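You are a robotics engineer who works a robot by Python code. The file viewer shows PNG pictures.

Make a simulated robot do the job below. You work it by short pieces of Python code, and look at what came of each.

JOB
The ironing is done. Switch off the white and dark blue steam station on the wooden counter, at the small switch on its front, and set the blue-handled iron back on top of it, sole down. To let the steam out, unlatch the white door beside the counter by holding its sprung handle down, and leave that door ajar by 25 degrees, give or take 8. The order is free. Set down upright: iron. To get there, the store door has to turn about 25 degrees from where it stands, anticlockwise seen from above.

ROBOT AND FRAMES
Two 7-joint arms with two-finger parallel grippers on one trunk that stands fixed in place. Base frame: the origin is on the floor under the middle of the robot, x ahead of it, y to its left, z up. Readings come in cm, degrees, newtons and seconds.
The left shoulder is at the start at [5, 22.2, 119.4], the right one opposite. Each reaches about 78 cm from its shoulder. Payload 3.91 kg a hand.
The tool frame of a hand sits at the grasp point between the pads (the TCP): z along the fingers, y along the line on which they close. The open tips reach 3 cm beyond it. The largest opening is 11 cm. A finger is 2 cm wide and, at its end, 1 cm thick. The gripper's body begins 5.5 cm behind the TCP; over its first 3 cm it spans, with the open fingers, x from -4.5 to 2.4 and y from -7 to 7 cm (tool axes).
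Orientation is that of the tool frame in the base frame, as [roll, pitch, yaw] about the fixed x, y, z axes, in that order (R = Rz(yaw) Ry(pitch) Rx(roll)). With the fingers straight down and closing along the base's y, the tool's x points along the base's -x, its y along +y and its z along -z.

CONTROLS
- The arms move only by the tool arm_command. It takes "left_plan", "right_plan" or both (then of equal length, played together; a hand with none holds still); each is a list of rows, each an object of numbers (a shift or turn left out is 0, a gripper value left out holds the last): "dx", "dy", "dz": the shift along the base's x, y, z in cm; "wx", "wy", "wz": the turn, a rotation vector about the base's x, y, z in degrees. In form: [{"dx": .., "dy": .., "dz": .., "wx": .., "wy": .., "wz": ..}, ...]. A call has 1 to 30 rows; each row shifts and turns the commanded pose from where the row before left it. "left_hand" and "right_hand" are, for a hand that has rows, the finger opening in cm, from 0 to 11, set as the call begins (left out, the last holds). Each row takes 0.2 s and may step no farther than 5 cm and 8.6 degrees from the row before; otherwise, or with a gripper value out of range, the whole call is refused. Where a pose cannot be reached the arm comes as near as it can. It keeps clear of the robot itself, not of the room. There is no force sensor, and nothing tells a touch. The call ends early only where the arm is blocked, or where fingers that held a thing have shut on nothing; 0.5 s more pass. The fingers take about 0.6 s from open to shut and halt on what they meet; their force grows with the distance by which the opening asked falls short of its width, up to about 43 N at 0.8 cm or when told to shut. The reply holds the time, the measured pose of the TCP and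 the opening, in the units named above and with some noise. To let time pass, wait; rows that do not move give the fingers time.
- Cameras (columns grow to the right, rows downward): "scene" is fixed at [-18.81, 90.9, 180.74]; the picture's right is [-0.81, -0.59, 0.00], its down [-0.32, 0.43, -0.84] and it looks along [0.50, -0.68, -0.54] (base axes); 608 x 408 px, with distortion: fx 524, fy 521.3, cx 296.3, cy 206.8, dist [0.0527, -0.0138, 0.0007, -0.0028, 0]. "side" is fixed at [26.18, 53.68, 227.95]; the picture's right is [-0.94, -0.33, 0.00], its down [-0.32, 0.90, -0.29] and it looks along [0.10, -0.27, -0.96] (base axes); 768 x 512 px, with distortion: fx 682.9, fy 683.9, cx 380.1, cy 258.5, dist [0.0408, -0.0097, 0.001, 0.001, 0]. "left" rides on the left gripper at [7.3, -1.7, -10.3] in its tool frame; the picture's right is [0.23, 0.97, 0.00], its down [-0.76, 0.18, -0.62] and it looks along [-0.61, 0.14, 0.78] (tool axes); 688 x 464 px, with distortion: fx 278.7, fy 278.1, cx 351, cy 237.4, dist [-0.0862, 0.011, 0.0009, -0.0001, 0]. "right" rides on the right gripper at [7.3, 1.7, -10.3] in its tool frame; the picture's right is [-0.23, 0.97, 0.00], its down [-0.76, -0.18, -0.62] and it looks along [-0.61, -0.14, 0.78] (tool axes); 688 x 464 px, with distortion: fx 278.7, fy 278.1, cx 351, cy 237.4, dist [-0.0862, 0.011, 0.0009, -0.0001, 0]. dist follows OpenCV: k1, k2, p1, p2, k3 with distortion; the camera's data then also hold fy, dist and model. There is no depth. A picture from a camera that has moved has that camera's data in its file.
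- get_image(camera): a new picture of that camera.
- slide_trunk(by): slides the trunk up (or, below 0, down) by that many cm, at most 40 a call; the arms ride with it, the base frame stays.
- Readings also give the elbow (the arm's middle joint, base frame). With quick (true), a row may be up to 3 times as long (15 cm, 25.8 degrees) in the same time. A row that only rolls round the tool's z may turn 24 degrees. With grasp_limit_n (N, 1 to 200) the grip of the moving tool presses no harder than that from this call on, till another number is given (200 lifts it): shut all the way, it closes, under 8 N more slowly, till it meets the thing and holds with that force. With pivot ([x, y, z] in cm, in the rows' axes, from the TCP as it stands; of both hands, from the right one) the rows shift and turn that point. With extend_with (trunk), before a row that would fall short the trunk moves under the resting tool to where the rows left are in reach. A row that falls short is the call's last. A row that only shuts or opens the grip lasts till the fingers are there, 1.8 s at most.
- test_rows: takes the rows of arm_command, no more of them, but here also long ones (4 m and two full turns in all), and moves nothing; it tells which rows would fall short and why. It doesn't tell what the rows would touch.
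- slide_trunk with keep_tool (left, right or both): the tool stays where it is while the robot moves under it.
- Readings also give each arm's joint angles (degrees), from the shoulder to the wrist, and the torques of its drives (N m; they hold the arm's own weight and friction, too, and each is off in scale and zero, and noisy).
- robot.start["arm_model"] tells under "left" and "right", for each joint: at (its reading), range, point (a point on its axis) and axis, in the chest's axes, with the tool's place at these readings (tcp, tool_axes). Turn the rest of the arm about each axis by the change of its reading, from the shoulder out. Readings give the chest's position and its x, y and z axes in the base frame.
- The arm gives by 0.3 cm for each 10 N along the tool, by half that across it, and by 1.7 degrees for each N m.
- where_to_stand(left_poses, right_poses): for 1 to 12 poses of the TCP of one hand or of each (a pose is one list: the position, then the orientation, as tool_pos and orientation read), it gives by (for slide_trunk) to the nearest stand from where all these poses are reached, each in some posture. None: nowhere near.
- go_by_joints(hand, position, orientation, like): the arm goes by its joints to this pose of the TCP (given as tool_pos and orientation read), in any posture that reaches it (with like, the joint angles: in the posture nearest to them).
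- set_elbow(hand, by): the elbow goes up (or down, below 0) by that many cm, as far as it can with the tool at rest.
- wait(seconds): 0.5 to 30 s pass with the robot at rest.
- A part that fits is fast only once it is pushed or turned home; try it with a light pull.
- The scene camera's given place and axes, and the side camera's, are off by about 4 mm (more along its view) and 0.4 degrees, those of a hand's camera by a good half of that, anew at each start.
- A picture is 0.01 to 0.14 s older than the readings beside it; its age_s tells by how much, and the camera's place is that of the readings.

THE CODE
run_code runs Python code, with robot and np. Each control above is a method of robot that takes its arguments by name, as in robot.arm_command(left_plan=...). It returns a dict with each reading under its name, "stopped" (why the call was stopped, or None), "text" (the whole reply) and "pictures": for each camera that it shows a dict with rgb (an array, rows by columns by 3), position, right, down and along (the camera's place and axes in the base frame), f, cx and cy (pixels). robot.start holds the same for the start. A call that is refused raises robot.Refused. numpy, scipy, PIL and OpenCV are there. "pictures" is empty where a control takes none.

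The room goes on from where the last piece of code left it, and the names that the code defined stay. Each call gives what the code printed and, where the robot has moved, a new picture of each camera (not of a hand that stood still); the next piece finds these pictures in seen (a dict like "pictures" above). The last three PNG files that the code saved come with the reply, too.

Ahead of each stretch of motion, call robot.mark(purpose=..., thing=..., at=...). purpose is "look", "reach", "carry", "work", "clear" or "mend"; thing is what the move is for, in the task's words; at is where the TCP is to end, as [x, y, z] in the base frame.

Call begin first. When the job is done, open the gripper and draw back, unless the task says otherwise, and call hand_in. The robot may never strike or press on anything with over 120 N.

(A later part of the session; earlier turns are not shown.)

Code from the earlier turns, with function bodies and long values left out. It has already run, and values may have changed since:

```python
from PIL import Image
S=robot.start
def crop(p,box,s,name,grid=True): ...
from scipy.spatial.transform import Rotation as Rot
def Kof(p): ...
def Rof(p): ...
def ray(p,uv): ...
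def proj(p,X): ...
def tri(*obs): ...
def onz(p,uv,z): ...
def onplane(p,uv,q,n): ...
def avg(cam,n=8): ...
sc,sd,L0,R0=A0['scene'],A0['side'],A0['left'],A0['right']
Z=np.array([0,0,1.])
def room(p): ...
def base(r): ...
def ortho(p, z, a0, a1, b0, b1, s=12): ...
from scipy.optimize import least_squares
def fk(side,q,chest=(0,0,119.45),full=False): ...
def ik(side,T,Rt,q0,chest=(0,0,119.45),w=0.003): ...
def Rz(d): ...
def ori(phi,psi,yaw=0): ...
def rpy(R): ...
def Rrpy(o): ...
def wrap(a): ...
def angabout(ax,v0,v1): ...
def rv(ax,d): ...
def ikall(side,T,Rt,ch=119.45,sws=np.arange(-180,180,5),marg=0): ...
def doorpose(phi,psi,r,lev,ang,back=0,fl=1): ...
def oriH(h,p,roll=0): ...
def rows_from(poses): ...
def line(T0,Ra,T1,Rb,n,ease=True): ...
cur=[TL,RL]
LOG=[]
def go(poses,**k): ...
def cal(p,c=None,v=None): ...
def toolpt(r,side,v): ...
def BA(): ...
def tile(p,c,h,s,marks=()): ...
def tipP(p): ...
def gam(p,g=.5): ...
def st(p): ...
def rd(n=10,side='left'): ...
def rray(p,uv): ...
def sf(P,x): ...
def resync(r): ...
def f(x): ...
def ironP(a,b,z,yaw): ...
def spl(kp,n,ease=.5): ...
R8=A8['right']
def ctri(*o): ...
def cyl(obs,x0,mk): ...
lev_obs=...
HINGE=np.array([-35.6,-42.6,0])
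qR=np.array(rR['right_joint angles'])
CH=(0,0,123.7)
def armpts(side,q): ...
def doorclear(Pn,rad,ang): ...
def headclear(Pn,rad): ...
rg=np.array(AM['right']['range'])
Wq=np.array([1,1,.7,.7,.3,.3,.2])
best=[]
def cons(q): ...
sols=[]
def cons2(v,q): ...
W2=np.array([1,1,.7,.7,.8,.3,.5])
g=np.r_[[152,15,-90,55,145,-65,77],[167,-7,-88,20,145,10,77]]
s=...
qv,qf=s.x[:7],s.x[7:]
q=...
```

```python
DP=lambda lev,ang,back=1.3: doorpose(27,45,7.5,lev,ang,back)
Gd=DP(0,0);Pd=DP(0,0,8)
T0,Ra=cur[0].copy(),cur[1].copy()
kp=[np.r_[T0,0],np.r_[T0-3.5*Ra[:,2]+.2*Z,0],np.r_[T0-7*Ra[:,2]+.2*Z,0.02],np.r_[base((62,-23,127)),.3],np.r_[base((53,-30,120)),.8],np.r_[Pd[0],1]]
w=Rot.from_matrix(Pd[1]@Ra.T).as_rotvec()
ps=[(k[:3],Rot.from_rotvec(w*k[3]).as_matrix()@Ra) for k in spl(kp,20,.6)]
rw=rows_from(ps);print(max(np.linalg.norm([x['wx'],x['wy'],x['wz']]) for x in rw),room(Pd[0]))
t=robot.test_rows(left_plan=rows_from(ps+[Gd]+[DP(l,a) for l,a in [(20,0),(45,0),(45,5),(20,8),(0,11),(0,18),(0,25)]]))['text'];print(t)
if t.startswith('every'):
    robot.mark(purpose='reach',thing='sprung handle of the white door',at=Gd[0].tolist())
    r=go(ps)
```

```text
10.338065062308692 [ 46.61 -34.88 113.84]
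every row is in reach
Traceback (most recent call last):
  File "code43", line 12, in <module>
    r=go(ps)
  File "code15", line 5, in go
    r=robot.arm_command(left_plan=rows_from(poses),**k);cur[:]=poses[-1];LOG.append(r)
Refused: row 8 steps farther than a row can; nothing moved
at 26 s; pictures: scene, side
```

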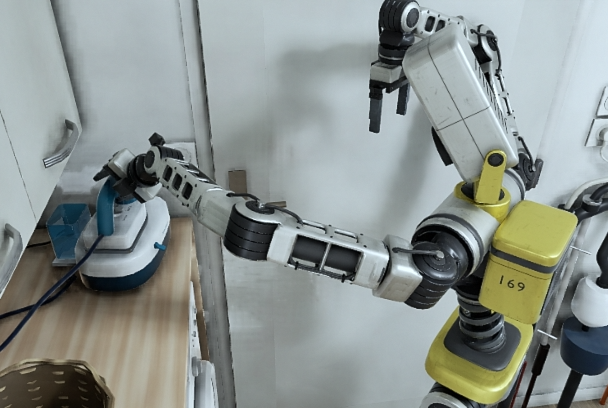

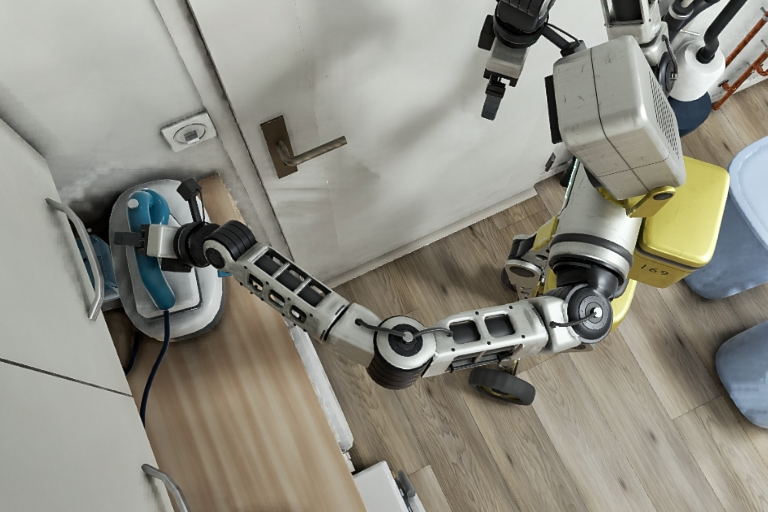

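```python
ps=[(k[:3],Rot.from_rotvec(w*k[3]).as_matrix()@Ra) for k in spl(kp,25,.5)]
rw=rows_from(ps);print(max(np.linalg.norm([x['wx'],x['wy'],x['wz']]) for x in rw))
robot.mark(purpose='reach',thing='sprung handle of the white door',at=Gd[0].tolist())
r=go(ps)
```

```text
7.94273188583142
stopped None room [ 46.77 -35.16 113.68] err [ 0.16 -0.28 -0.16] [-0.35  0.21 -0.05] w 5.6
 q [92.0, 11.0, -89.9, 23.2, -38.6, 97.9, -129.8] tq [15.82, 0.34, 2.93, 0.34, 0.7, -0.02, 0.03] elbow [ 42.91  -6.08 124.68] chest [0.01, -0.02, 123.74] Relbow [20.4, -31.02, 147.79]
at 32 s; pictures: scene, left, side
```

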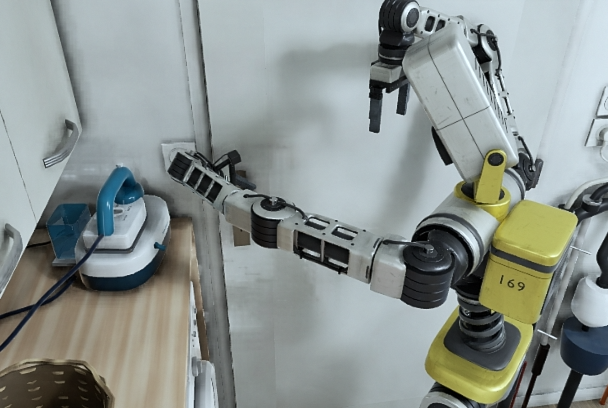

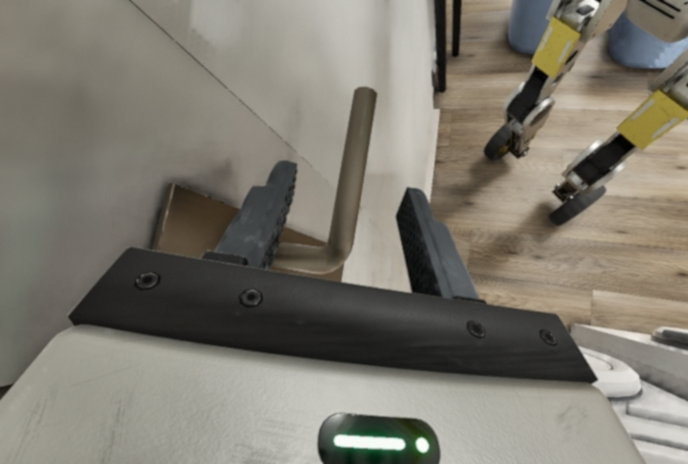

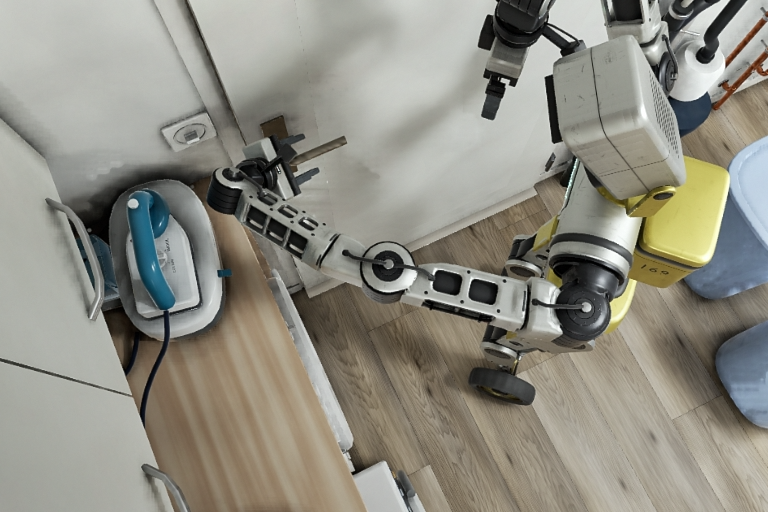

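```python
L9=avg('left',6);L9['cam']='left';r9=r
CH=(0,0,123.74)
def gj(q):
    T,R=fk('right',q,CH)
    r=robot.go_by_joints(hand='right',position=T.tolist(),orientation=rpy(R).tolist(),like=[float(x) for x in q]);print(r['text']);return r
robot.mark(purpose='clear',thing='swing of the white door',at=fk('right',qf,CH)[0].tolist())
rr=gj(qv)
```

```text
clock: 33.5
left_tool_pos: [57.99, 8.04, 113.69]
left_orientation: [-143.9, -39.1, -159.8]
left_width: 5.6
left_joint angles: [92.1, 11.0, -89.9, 23.3, -38.6, 97.9, -129.7]
left_joint torques: [15.89, -0.15, 3.03, 0.0, 0.76, 0.06, -0.06]
left_elbow: [34.72, 26.01, 124.71]
right_tool_pos: [40.15, -7.17, 166.38]
right_orientation: [117.5, 23.5, 146.8]
right_width: 10.98
right_joint angles: [156.2, 18.2, -91.7, 43.0, 131.5, -80.4, 65.2]
right_joint torques: [6.91, -0.02, 2.02, -2.31, -0.02, 0.91, 0.09]
right_elbow: [16.62, -29.55, 150.09]
trunk travel left (down, up): [-47.8, 0.4]
chest position: [0.02, -0.01, 123.72]
chest axes: [[1.0, 0.0, -0.0001], [0.0, 1.0, -0.0001], [0.0001, 0.0001, 1.0]]
at 34 s; pictures: scene, right, side
```

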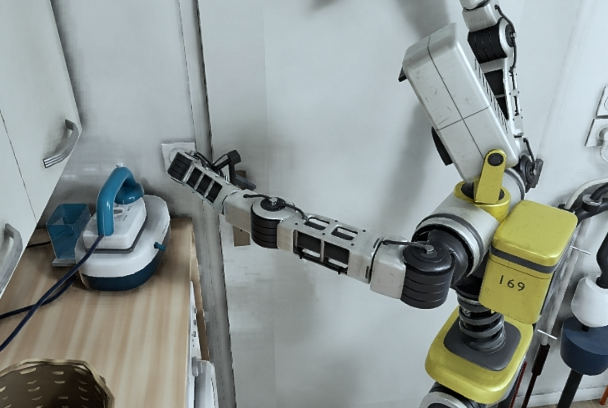

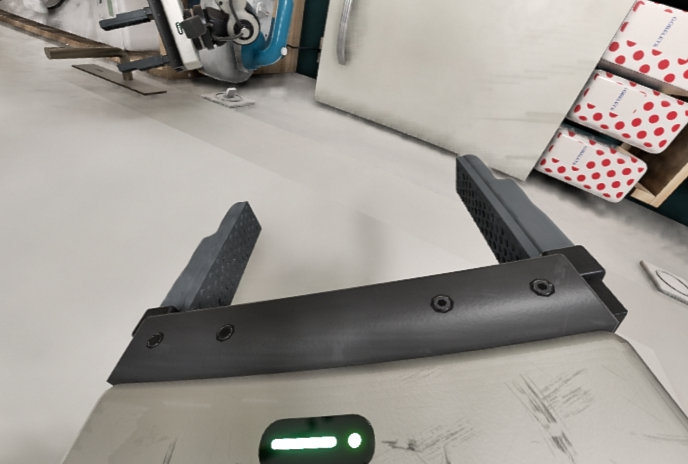

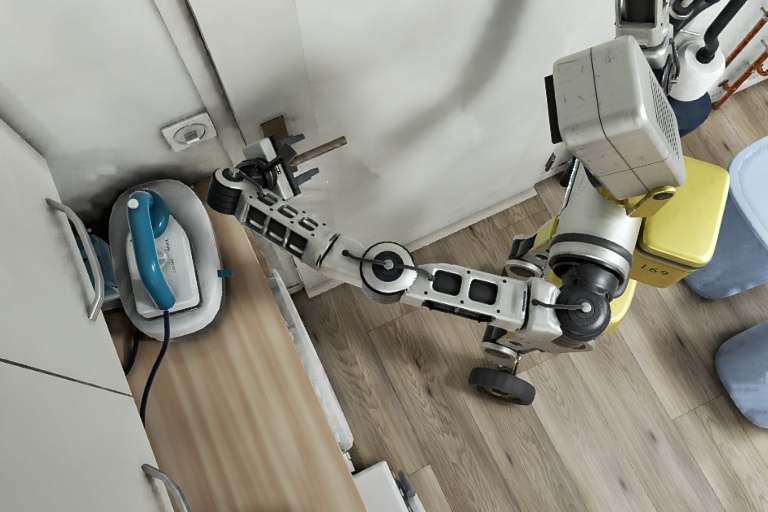

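```python
qv2=np.array(rr['right_joint angles'])
for q in [[167.5,-9,-86,21,136,12,72],[167.5,-9,-86,19,136,15,72],[167.5,-9,-80,20,145,-14,72],[167.5,-9,-75,22,150,-16,72]]:
    q=np.array(q,float);P=armpts('right',q)
    print(q,doorclear(*P,24).round(1),[headclear(*armpts('right',qv2*(1-k)+q*k)).min().round(1).item() for k in (.25,.5,.75,1)],headclear(*P).argmin())
    T,R=fk('right',q,CH)
    print([(int(x[0]),x[1].round(0).astype(int).tolist()) for x in ikall('right',T,R,123.74,sws=np.arange(-180,180,15)) if x[1][0]>100 and x[1][5]*q[5]>0])
```

```text
[167.5  -9.  -86.   21.  136.   12.   72. ] [ 7.   6.   4.9  3.9  2.8  3.4  3.6  3.9  4.2  4.4  4.7  5.2  9.1  4.2
 12.4  5.9 14.5  4.7] [12.8, 11.2, 7.3, 3.8] 8
[(45, [157, -21, 9, 21, -131, 4, -119]), (60, [157, -19, -6, 21, -155, 2, -80]), (75, [158, -16, -20, 21, 152, 3, -12]), (90, [159, -14, -35, 21, 130, 4, 25]), (105, [161, -12, -49, 21, 127, 7, 43]), (120, [163, -10, -63, 21, 129, 9, 56]), (135, [166, -9, -78, 21, 133, 11, 66]), (150, [169, -9, -92, 21, 138, 13, 76])]
[167.5  -9.  -86.   19.  136.   15.   72. ] [ 7.   6.   4.9  3.9  2.8  3.4  3.6  3.7  3.9  4.   4.2  4.7  8.6  3.7
 11.9  5.3 14.   4.2] [13.1, 11.5, 7.7, 4.4] 8
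[(45, [158, -20, 8, 19, -4, 1, 116]), (60, [158, -17, -7, 19, 80, 3, 47]), (75, [159, -15, -21, 19, 96, 5, 45]), (90, [160, -13, -36, 19, 106, 8, 50]), (105, [162, -11, -50, 19, 115, 10, 56]), (120, [164, -10, -65, 19, 124, 12, 62]), (135, [166, -9, -79, 19, 132, 14, 69]), (150, [169, -9, -94, 19, 140, 16, 76])]
[167.5  -9.  -80.   20.  145.  -14.   72. ] [ 7.   6.   4.9  3.9  2.8  3.6  3.9  4.3  4.6  5.   5.3  5.6  8.4  5.3
 11.   6.9 15.3  4.7] [11.9, 11.3, 7.6, 4.3] 8
[(45, [159, -21, 11, 20, 48, -29, 76]), (60, [159, -18, -4, 20, 59, -27, 80]), (75, [159, -16, -18, 20, 72, -24, 82]), (90, [161, -14, -33, 20, 85, -22, 84]), (105, [162, -12, -47, 20, 101, -19, 83]), (120, [164, -10, -62, 20, 118, -17, 80]), (135, [167, -9, -76, 20, 139, -14, 74]), (150, [169, -9, -91, 20, 163, -13, 65])]
[167.5  -9.  -75.   22.  150.  -16.   72. ] [ 7.   6.   4.9  3.9  2.8  3.7  4.3  4.9  5.5  6.1  6.6  7.5 10.1  8.4
 13.3 11.  17.3  6.8] [11.4, 11.0, 7.3, 4.1] 8
[(45, [159, -22, 14, 22, 52, -32, 79]), (60, [159, -20, -1, 22, 64, -29, 83]), (75, [159, -17, -15, 22, 77, -27, 85]), (90, [161, -14, -30, 22, 91, -24, 85]), (105, [162, -12, -44, 22, 107, -21, 84]), (120, [164, -10, -58, 22, 125, -18, 80]), (135, [167, -9, -73, 22, 146, -16, 73])]
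at 34 s; pictures: none, as the robot has not moved
```

```python
qf=np.array([167,-9.5,-73,21,146,-16,72.])
robot.mark(purpose='clear',thing='swing of the white door',at=fk('right',qf,CH)[0].tolist())
rr=gj(qf)
P=armpts('right',rr['right_joint angles']);print(doorclear(*P,24),headclear(*P).min())
crop(L9,(150,70,430,290),5,'a.png')
```

```text
clock: 35.5
left_tool_pos: [57.98, 8.02, 113.71]
left_orientation: [-143.8, -39.0, -159.9]
left_width: 5.6
left_joint angles: [92.1, 11.0, -89.9, 23.3, -38.6, 97.9, -129.7]
left_joint torques: [15.46, 0.28, 2.78, 0.15, 0.76, 0.0, -0.05]
left_elbow: [34.72, 26.01, 124.71]
right_tool_pos: [17.16, 10.54, 191.21]
right_orientation: [44.4, 14.1, 154.4]
right_width: 10.98
right_joint angles: [166.5, -10.7, -68.1, 18.8, 141.0, -17.6, 71.9]
right_joint torques: [3.31, 6.2, 0.47, -1.81, 0.16, 0.8, 0.0]
right_elbow: [10.99, -14.97, 151.84]
trunk travel left (down, up): [-47.8, 0.4]
chest position: [0.01, -0.02, 123.74]
chest axes: [[1.0, 0.0, 0.0], [0.0, 1.0, 0.0], [0.0, 0.0, 1.0]]
[ 7.04  5.95  4.86  3.76  2.67  3.78  4.28  4.79  5.29  5.79  6.29  7.02
  9.75  7.73 12.87 10.18 16.89  6.3 ] 3.823196258464839
at 36 s; pictures: scene, right, side, a.png
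```

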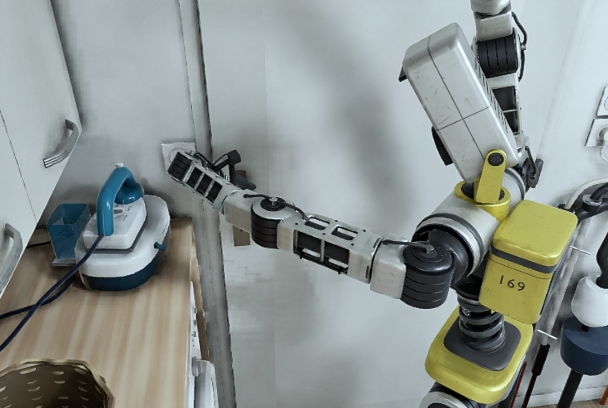

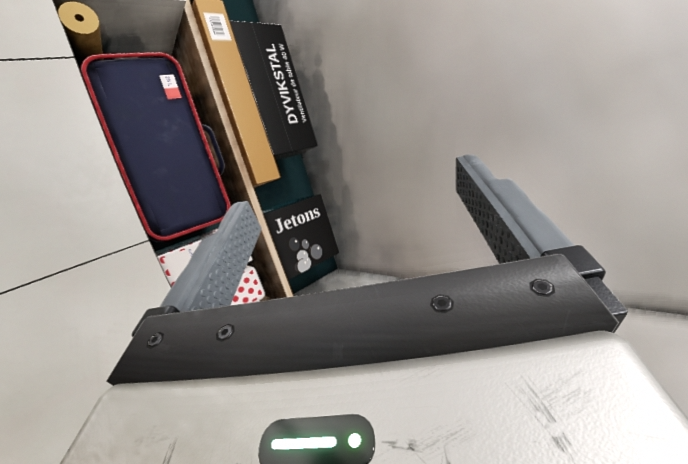

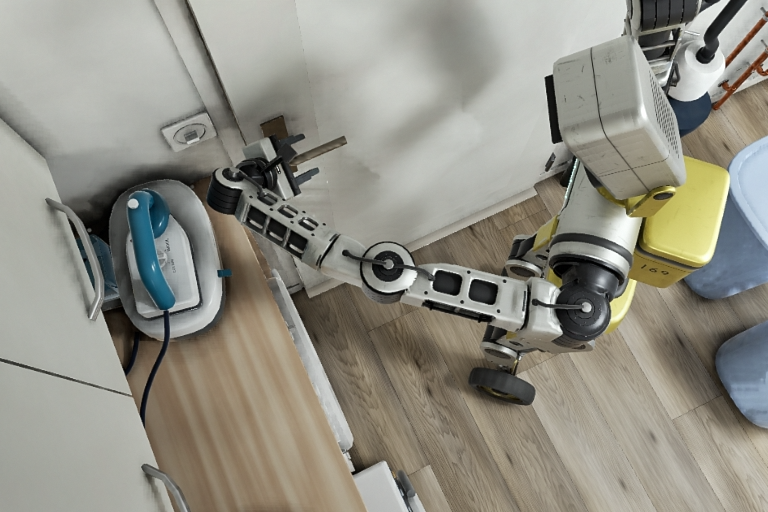

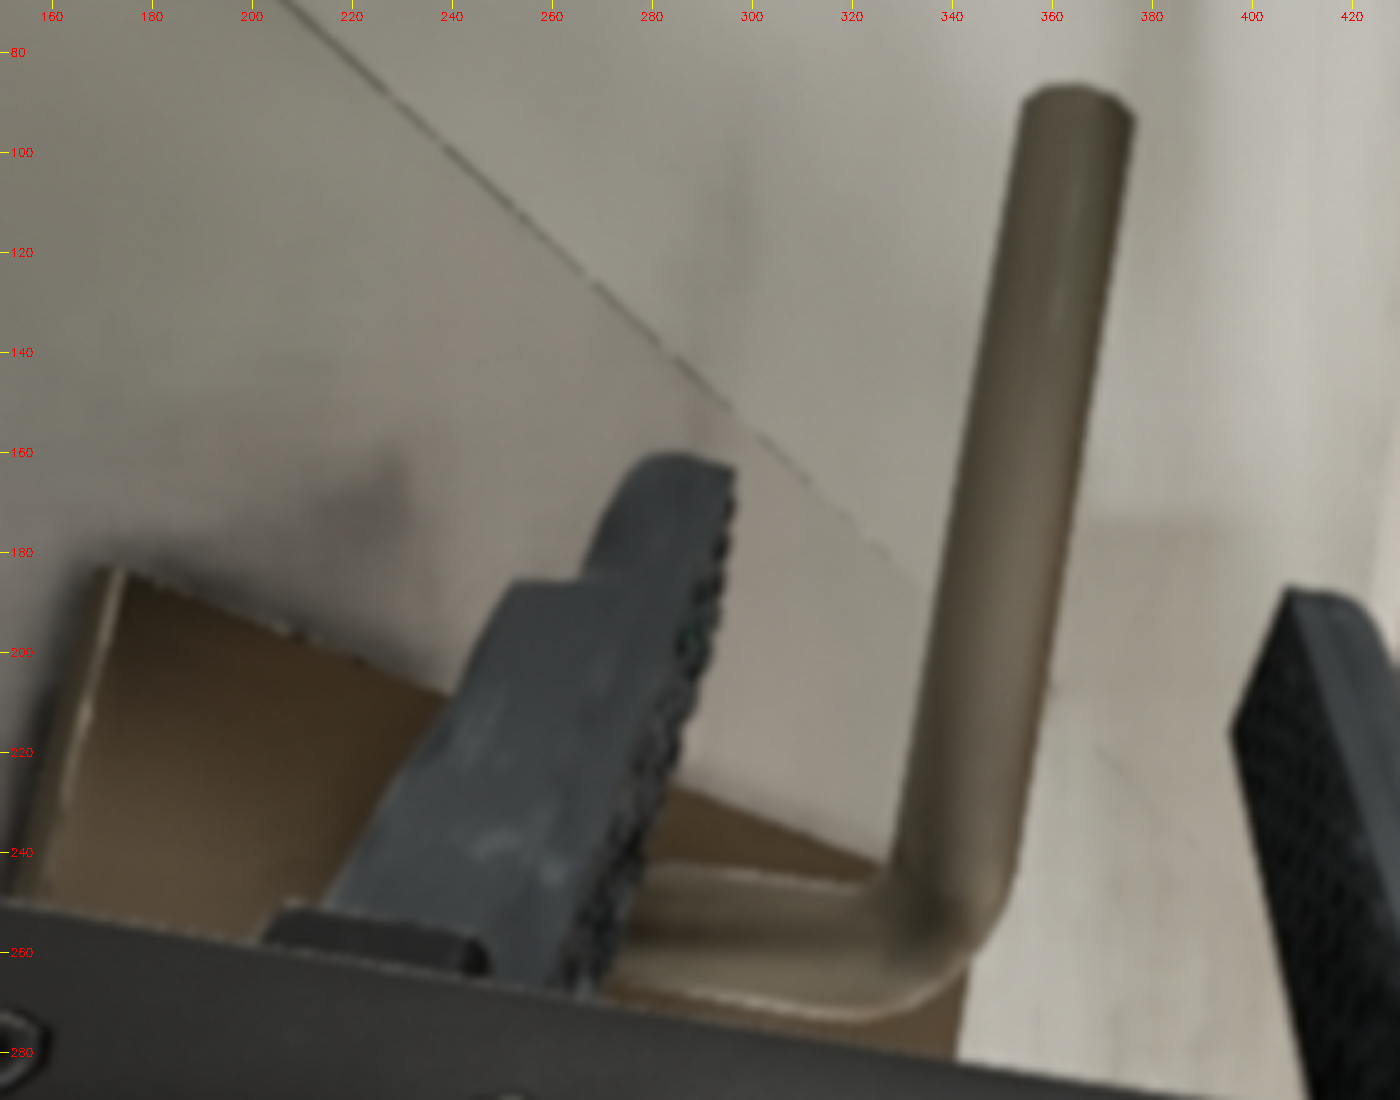

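```python
o9=[(L9,(353,96)),(L9,(376,99)),(L9,(330,230)),(L9,(354.5,232)),(L9,(342,160)),(L9,(366.5,160))]
cyl(lev_obs+o9,[-37,109,0,0,.8],lambda x:(np.array([41,x[0],x[1]]),np.array([1,x[2],x[3]])))
neck=[(L9,(285,242)),(L9,(315,246)),(L9,(280,267)),(L9,(310,273)),(sd,(277,148)),(sd,(285,146)),(R8,(434,262)),(R8,(440,266.5))]
cyl(neck,[48.4,108.8,.8],lambda x:(np.array([x[0],-40,x[1]]),np.array([0,1,0])))
print(ctri((sc,(285.7,203.6)),(sd,(345,139)),(R8,(403.7,230.3)),(L9,(365.3,92))))
print(ctri((sc,(245,170)),(sd,(282.3,115.3)),(L9,(174,183.5))),room(onz(cal(L9),(167,183),116.8)))
```

```text
[-37.249, 108.988, -0.004, -0.02, 0.776] [-0.08  0.   -0.05  0.03  0.04 -0.01  0.05 -0.06 -0.18  0.16 -0.16  0.19
 -0.1   0.14 -0.11  0.11 -0.11  0.15]
[48.342, 109.074, 0.807] [ 0.1   0.1  -0.02  0.03  0.06 -0.13 -0.07 -0.07]
(array([ 36.63, -37.14, 109.26]), [0.18, 0.06, 0.22, 0.11])
(array([ 46.27, -42.63, 116.75]), [0.1, 0.07, 0.16]) [ 46.17 -42.87 116.8 ]
at 36 s; pictures: none, as the robot has not moved
```

```python
PIV=np.array([48.38,-37.27,108.97])
cur[0]=cur[0]+base((.08,-.22,0))
Gd=DP(0,0)
robot.mark(purpose='reach',thing='sprung handle of the white door',at=Gd[0].tolist())
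r=go(line(*cur,*Gd,6),left_hand=4.2);rfree=r
print(r['right_joint angles'],r['right_tool_pos'])
if r['stopped'] is None and np.linalg.norm(np.array(r['left_tool_pos'])-Gd[0])<.5:
    r=go([Gd,Gd],left_hand=0)
```

```text
stopped None room [ 41.76 -36.81 109.82] err [-0.04  0.04  0.03] [-0.25  0.06  0.02] w 4.16
 q [89.2, 15.4, -93.4, 41.9, -36.6, 83.7, -124.7] tq [15.7, 0.41, 4.7, 0.19, 0.73, -0.08, -0.07] elbow [ 44.24  -4.15 122.95] chest [0.04, -0.07, 123.64] Relbow [11.11, -14.86, 151.76]
[166.4, -10.4, -68.3, 19.5, 140.8, -17.3, 72.3] [17.15, 10.55, 191.19]
stopped None room [ 41.75 -36.79 109.83] err [-0.05  0.06  0.04] [-0.11 -0.01 -0.1 ] w 1.65
 q [89.2, 15.5, -93.4, 42.1, -36.6, 83.6, -124.5] tq [14.79, 0.16, 4.7, -0.23, 0.67, 0.02, -0.07] elbow [ 44.05  -4.05 123.06] chest [0.04, -0.07, 123.64] Relbow [11.11, -14.86, 151.76]
at 38 s; pictures: scene, left, side
```

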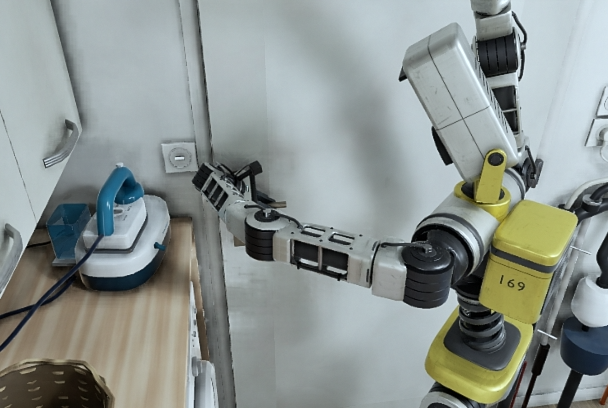

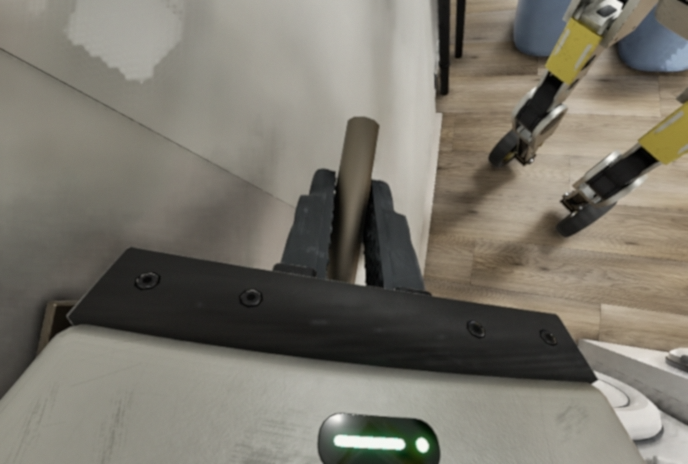

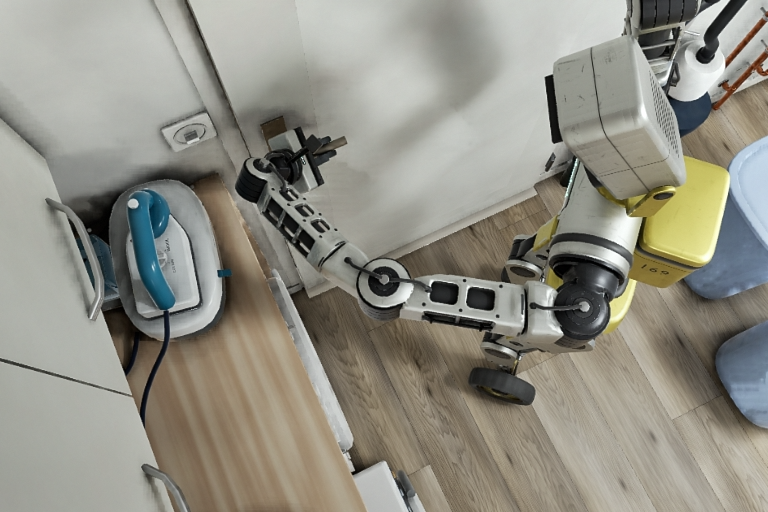

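```python
def gfeat(q):
    T,R,P,A=fk('left',q,CH,True);F=np.zeros((7,5))
    vs=[(P[3]-P[1],3),(P[5]-P[3],4),(T-P[5],7),(R[:,0]*10,7),(R[:,1]*10,7)]
    for k,(v,n) in enumerate(vs):
        for i in range(n): F[i,k]=A[i]@np.cross(v/100,Z)
    return F
sig=np.array([.5,.5,.4,.35,.07,.07,.04])
free=[S]+[x for x in LOG if abs(x['left_width']-3.34)>.05 and x is not LOG[3]]
Af=np.vstack([np.hstack([gfeat(x['left_joint angles']),np.eye(7)])/sig[:,None] for x in free]);bf=np.concatenate([np.array(x['left_joint torques'])/sig for x in free])
gp=np.linalg.lstsq(Af,bf,rcond=None)[0];print(gp,((Af@gp-bf).reshape(-1,7)*sig).std(0))
def force(r):
    q=r['left_joint angles'];T,R,P,A=fk('left',q,CH,True);C=T+1.3*R[:,2]
    t=np.array(r['left_joint torques'])-np.hstack([gfeat(q),np.eye(7)])@gp
    J=np.array([np.r_[np.cross(A[i],(C-P[i])/100),A[i]] for i in range(7)])
    x=np.linalg.lstsq(np.vstack([J/sig[:,None],np.hstack([np.zeros((3,3)),np.eye(3)/.4])]),np.r_[t/sig,0,0,0],rcond=None)[0]
    print(' F on thing (room)',room(x[:3]),'M',room(x[3:]));return room(x[:3])
force(r);force(LOG[9])
robot.mark(purpose='work',thing='sprung handle of the white door',at=DP(35,0)[0].tolist())
r=go([tuple(cur)]+[DP(l,0) for l in (2,6,11,16,21,25)]);force(r)
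```

```text
[38.96 18.07  5.   -0.1   0.16 -0.46 -0.05 -0.03  0.14 -0.02 -0.04 -0.02] [0.3  0.43 0.25 0.19 0.05 0.06 0.04]
 F on thing (room) [ 0.46  0.41 -0.74] M [-0.09  0.14 -0.06]
 F on thing (room) [-1.27  1.17 11.07] M [-0.11 -0.11 -0.27]
stopped None room [ 41.93 -36.9  107.22] err [-0.14 -0.05  0.29] [-0.36  0.66  0.45] w 1.65
 q [96.2, 19.5, -102.5, 61.6, -53.6, 67.0, -116.7] tq [13.21, -0.03, 3.24, -0.61, -0.62, 0.06, -0.31] elbow [ 45.02  -2.38 126.5 ] chest [-0.01, -0.08, 123.64] Relbow [11.11, -14.86, 151.76]
 F on thing (room) [ 0.8   0.32 -4.46] M [ 0.06 -0.44 -0.19]
at 40 s; pictures: scene, left, side
```

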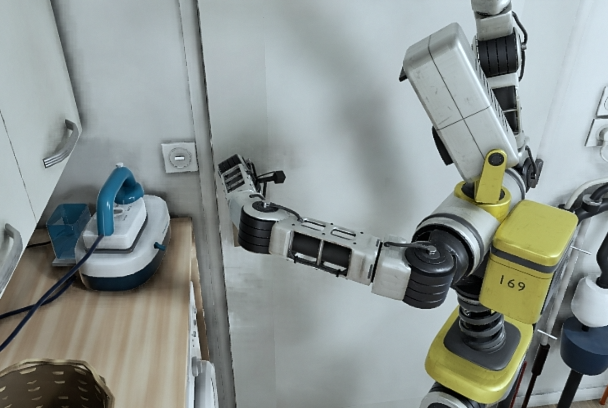

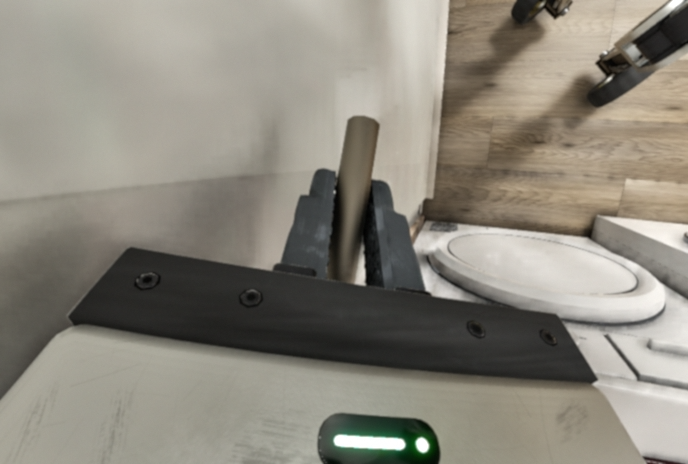

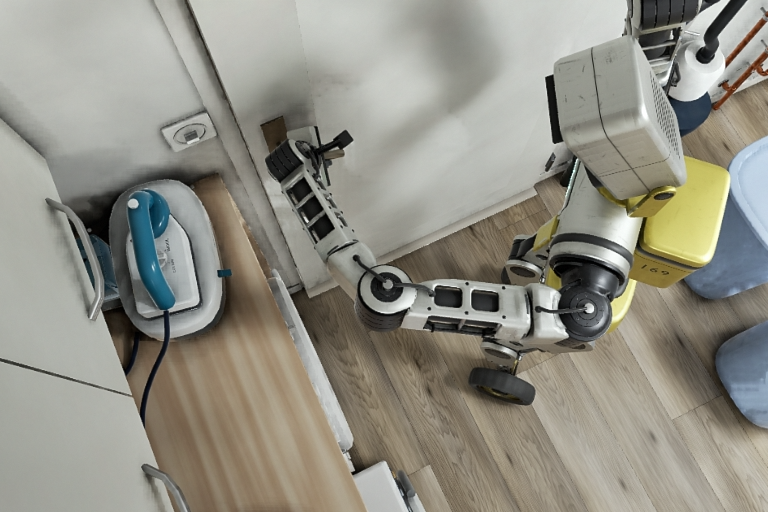

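```python
def wrench(r):
    q=r['left_joint angles'];T,R,P,A=fk('left',q,CH,True);C=T+1.3*R[:,2]
    t=np.array(r['left_joint torques'])-np.hstack([gfeat(q),np.eye(7)])@gp
    J=np.array([np.r_[np.cross(A[i],(C-P[i])/100),A[i]] for i in range(7)])
    x=np.linalg.lstsq(np.vstack([J/sig[:,None],np.hstack([np.zeros((3,3)),np.eye(3)/.6])]),np.r_[t/sig,0,0,0],rcond=None)[0]
    return room(x[:3]),room(x[3:]),room(C)
def levtq(r):
    F,M,C=wrench(r);return -(M+np.cross((C-PIV)/100,F))[1]
prev=levtq(r);print(prev);lev=25
while lev<50:
    lev+=5;r=go([tuple(cur),DP(lev,0)]);F=force(r);t=levtq(r);print(lev,t)
    if r['stopped'] or t>prev+.35 or np.linalg.norm(F)>14: break
    prev=t
```

```text
0.8037252576779506
stopped None room [ 42.28 -36.8  106.66] err [0.01 0.05 0.27] [-0.52  0.84  0.25] w 1.65
 q [97.7, 19.7, -104.7, 64.7, -57.4, 64.2, -114.5] tq [13.7, 0.49, 3.36, -1.26, -0.86, 0.06, -0.33] elbow [ 45.29  -1.93 126.83] chest [0.01, -0.07, 123.63] Relbow [11.11, -14.86, 151.76]
 F on thing (room) [ 2.06  0.43 -3.52] M [ 0.13 -0.51 -0.2 ]
30 0.8459312283867484
stopped None room [ 42.31 -36.8  106.15] err [-0.21  0.05  0.28] [-0.76  0.95  0.36] w 1.65
 q [99.3, 19.6, -107.0, 67.8, -61.4, 61.4, -111.7] tq [12.84, 1.21, 3.09, -1.34, -0.92, 0.0, -0.2] elbow [ 45.21  -2.03 127.7 ] chest [-0.04, -0.06, 123.69] Relbow [11.11, -14.86, 151.76]
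 F on thing (room) [ 2.32  0.95 -4.87] M [-0.09 -0.47 -0.  ]
35 0.9344617668553228
stopped None room [ 42.64 -36.68 105.62] err [-0.17  0.18  0.25] [-0.83  1.11  0.17] w 1.69
 q [100.7, 19.3, -109.4, 70.3, -65.5, 59.0, -109.0] tq [12.08, 1.38, 2.16, -1.87, -1.18, 0.41, -0.33] elbow [ 45.04  -1.86 128.38] chest [-0.06, -0.09, 123.69] Relbow [11.11, -14.86, 151.76]
 F on thing (room) [ 3.76  1.21 -6.13] M [ 0.11 -0.43 -0.19]
40 0.9938694241942524
stopped None room [ 42.91 -36.89 105.49] err [-0.24 -0.04  0.59] [-1.52  1.27  0.36] w 1.69
 q [102.4, 18.7, -111.9, 73.1, -70.2, 56.4, -104.8] tq [11.63, 2.21, 1.23, -2.03, -1.6, 0.64, -0.5] elbow [ 44.58  -2.09 129.22] chest [-0.1, -0.04, 123.72] Relbow [11.11, -14.86, 151.76]
 F on thing (room) [ 5.1   2.27 -7.43] M [-0.07 -0.65 -0.26]
45 1.3825472092415985
at 42 s; pictures: scene, left, side
```

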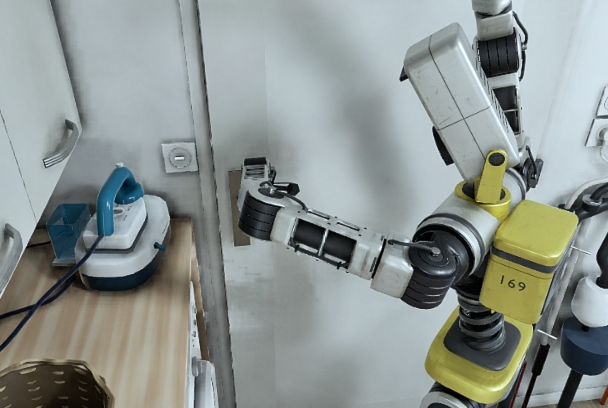

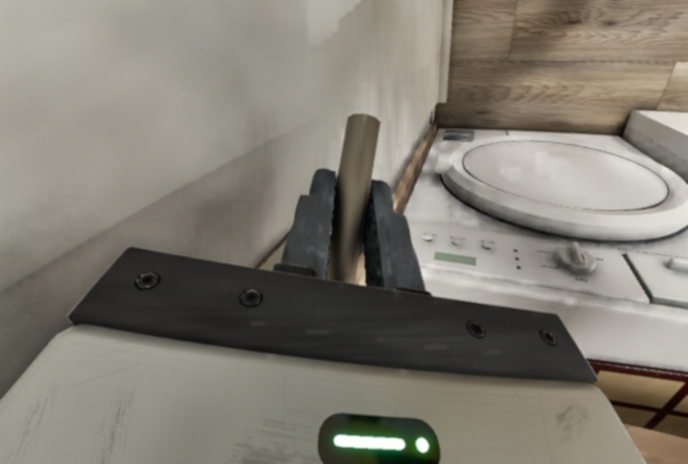

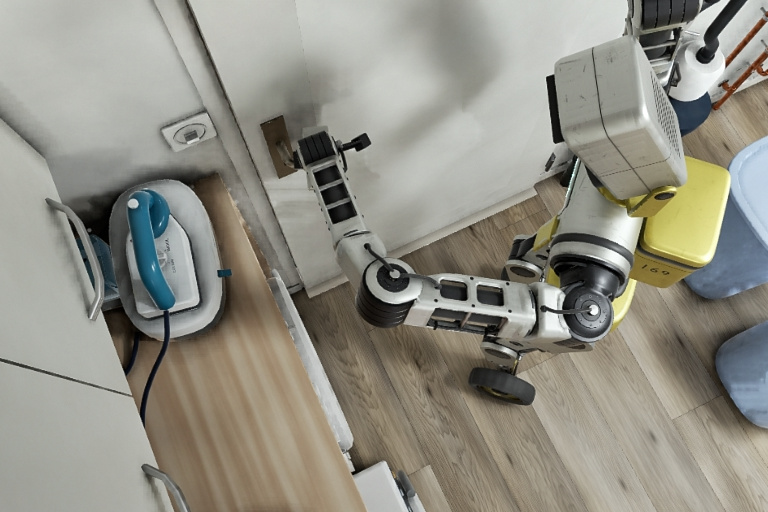

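```python
robot.mark(purpose='work',thing='white door',at=DP(0,24)[0].tolist())
r=go([tuple(cur),DP(44.5,.3),DP(44,.75)]);F=force(r)
if r['stopped'] is None and F[1]<12:
    r=go([tuple(cur)]+[DP(44,a) for a in (1.3,2.2,3.2,4.2,5.2,6)]);F=force(r)
print(r['right_joint angles'],r['right_joint torques'])
```

```text
stopped None room [ 42.69 -35.89 105.45] err [-0.31 -0.07  0.46] [-1.4   0.63  0.63] w 1.69
 q [103.2, 20.7, -112.4, 76.3, -70.6, 55.8, -102.9] tq [11.63, 1.7, 2.07, -1.81, -1.18, 0.75, -0.39] elbow [ 45.26  -1.03 129.33] chest [-0.06, -0.05, 123.72] Relbow [11.11, -14.86, 151.76]
 F on thing (room) [ 3.91  2.79 -5.88] M [ 0.05 -0.48 -0.21]
stopped None room [ 41.64 -28.79 105.51] err [-0.41 -0.13  0.52] [-1.88  0.39  0.67] w 1.66
 q [110.9, 32.4, -119.0, 97.9, -77.2, 50.1, -87.8] tq [8.48, 0.29, 1.67, -1.53, -0.7, 1.09, -0.6] elbow [ 46.81   5.31 132.03] chest [-0.16, -0.03, 123.58] Relbow [10.96, -14.83, 151.59]
 F on thing (room) [ 4.48  2.55 -8.16] M [ 0.21  0.02 -0.62]
[166.6, -11.3, -67.2, 17.6, 141.2, -18.2, 70.8] [3.47, 5.94, 0.23, -2.34, 0.06, 0.67, 0.09]
at 44 s; pictures: scene, left, side
```

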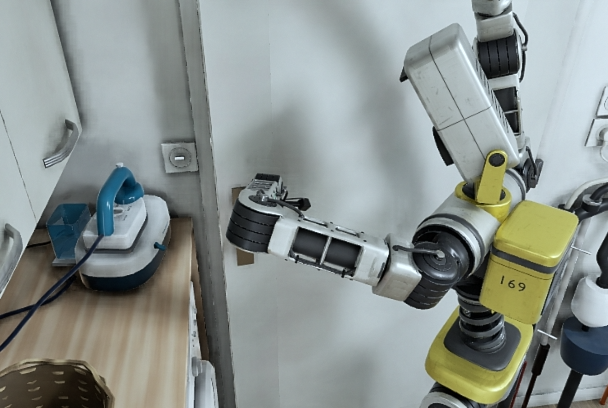

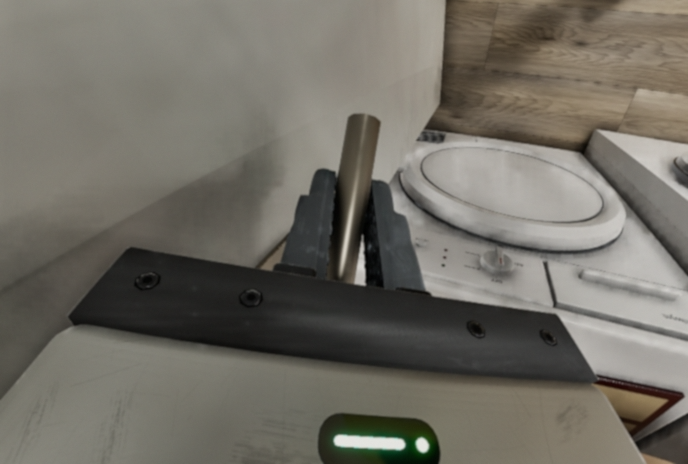

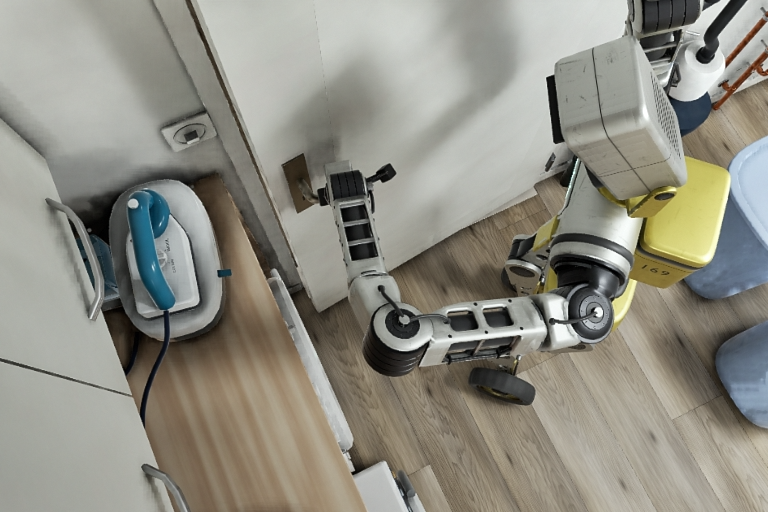

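```python
la=[(41,6.4),(35,7),(28,7.8),(21,8.7),(14,9.7),(8,10.8),(3,12),(0,13.2),(0,14.4),(0,15.5),(0,16.5),(0,17.4),(0,18)]
ps=[tuple(cur)]+[DP(*x) for x in la]
t=robot.test_rows(left_plan=rows_from(ps+[DP(0,21),DP(0,24.3),DP(0,24.3,10)]))['text'];print(t)
if t.startswith('every'):
    r=go(ps);F=force(r);print(r['right_joint angles'],r['right_joint torques'],doorclear(*armpts('right',r['right_joint angles']),24).min())
```

```text
every row is in reach
stopped None room [ 36.36 -13.06 109.86] err [0.12 0.16 0.07] [-0.06 -0.35  0.33] w 1.66
 q [101.2, 75.0, -106.3, 122.3, -46.6, 52.4, -99.2] tq [6.85, -1.8, 5.72, -0.08, 0.86, -0.19, -0.04] elbow [ 45.73  25.54 124.83] chest [-0.07, -0.07, 123.71] Relbow [11.15, -15.1, 151.91]
 F on thing (room) [ 0.96 -0.04  1.15] M [ 0.06  0.37 -0.39]
[166.5, -10.7, -68.1, 18.9, 141.1, -17.6, 71.8] [3.62, 5.83, 0.31, -2.36, 0.07, 0.69, 0.08] 2.6699419084781493
at 47 s; pictures: scene, left, side
```

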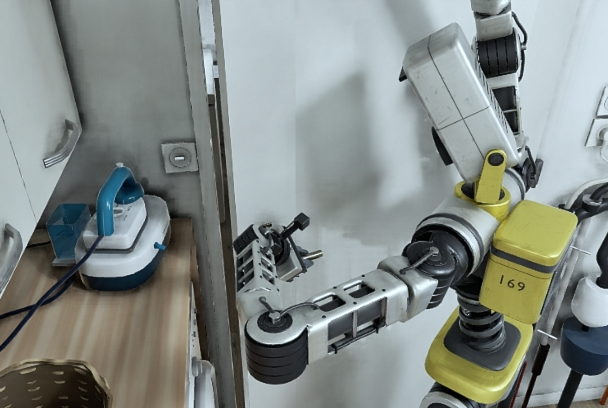

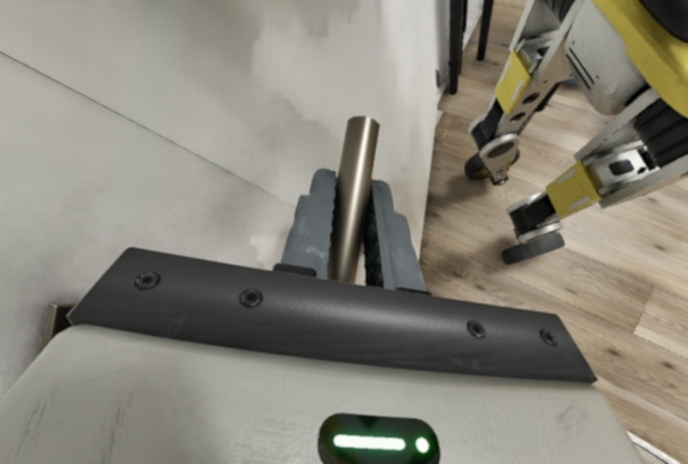

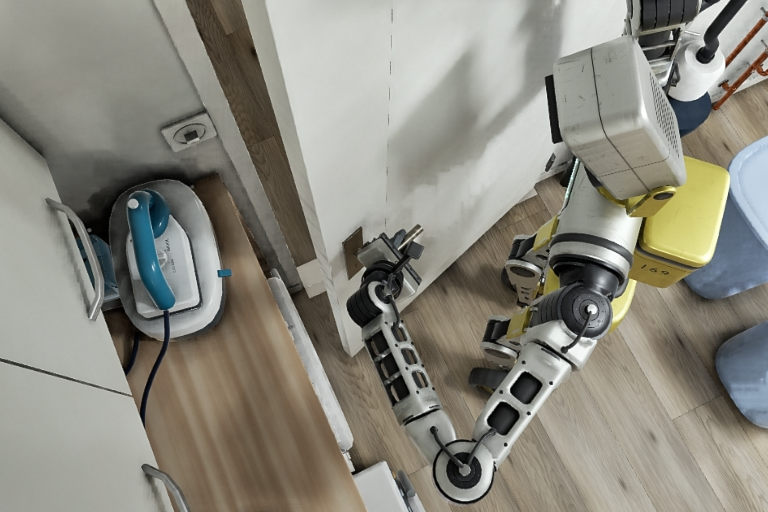

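```python
ps=[tuple(cur)]+[DP(0,a) for a in (18.5,19.2,20,20.8,21.6,22.3,22.9,23.4,23.8,24)]
r=go(ps);F=force(r);print(r['right_joint angles'],r['right_joint torques'],doorclear(*armpts('right',r['right_joint angles']),24).min())
```

```text
stopped stopped in row 5 (left hand): the arm was blocked; the commanded pose is now the measured one room [ 35.9  -12.14 109.82] err [ 3.13 -6.27  0.03] [-2.3  -2.53 -3.91] w 1.65
 q [100.4, 79.1, -104.9, 126.5, -49.9, 50.2, -98.1] tq [5.17, -0.78, 5.0, 0.92, 1.34, 0.44, 0.44] elbow [ 44.75  27.55 124.65] chest [0.08, -0.01, 123.73] Relbow [11.15, -15.1, 151.91]
 F on thing (room) [-0.87  5.1   2.14] M [0.19 0.56 0.06]
[166.5, -10.7, -68.1, 18.8, 141.1, -17.6, 71.8] [3.77, 5.72, 0.35, -2.1, 0.06, 0.78, 0.09] 2.6699419084781493
at 49 s; pictures: scene, left, side
```

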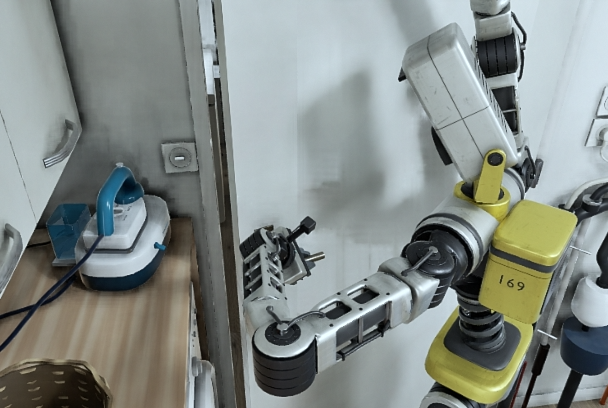

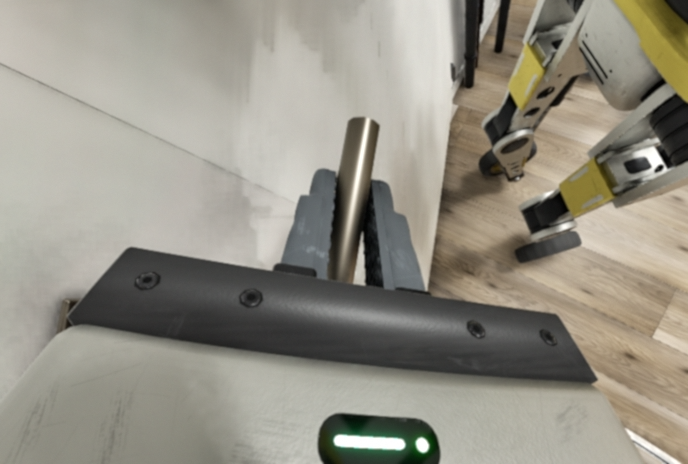

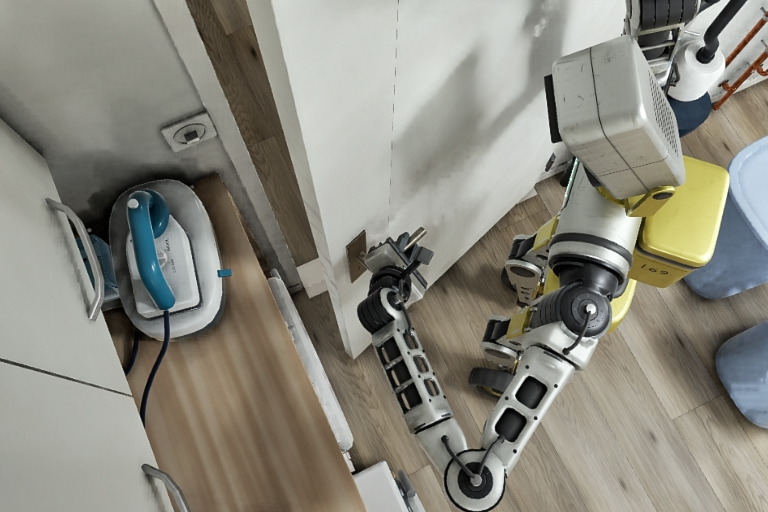

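```python
print(r['text']);resync(r)
B={c:avg(c,6) for c in ['scene','side','left','right']}
for c in B: B[c]['cam']=c
crop(B['left'],(380,0,688,310),4,'a.png')
crop(B['side'],(300,0,720,400),3,'b.png')
Image.fromarray(B['right']['rgb']).save('c.png')
C=wrench(r)[2];print(np.degrees(np.arctan2(*(C-HINGE)[1::-1])-np.arctan2(PIV[1]-HINGE[1],PIV[0]-7.5-HINGE[0])))
```

```text
clock: 49.4
left_tool_pos: [34.03, 16.68, 109.82]
left_orientation: [-141.5, -36.4, -141.2]
left_width: 1.65
left_joint angles: [100.4, 79.1, -104.9, 126.5, -49.9, 50.2, -98.1]
left_joint torques: [5.17, -0.78, 5.0, 0.92, 1.34, 0.44, 0.44]
left_elbow: [12.34, 51.08, 124.65]
right_tool_pos: [17.25, 10.42, 191.18]
right_orientation: [44.3, 14.2, 154.5]
right_width: 10.98
right_joint angles: [166.5, -10.7, -68.1, 18.8, 141.1, -17.6, 71.8]
right_joint torques: [3.77, 5.72, 0.35, -2.1, 0.06, 0.78, 0.09]
right_elbow: [11.15, -15.1, 151.91]
left joints allow a turn about the tool's z of: [70.0, -280.0]
trunk travel left (down, up): [-47.8, 0.4]
chest position: [0.08, -0.01, 123.73]
chest axes: [[1.0, 0.0, -0.0006], [0.0, 1.0, 0.0002], [0.0006, -0.0002, 1.0]]
stopped in row 5 (left hand): the arm was blocked; the commanded pose is now the measured one
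18.804805437714766
at 49 s; pictures: a.png, b.png, c.png
```

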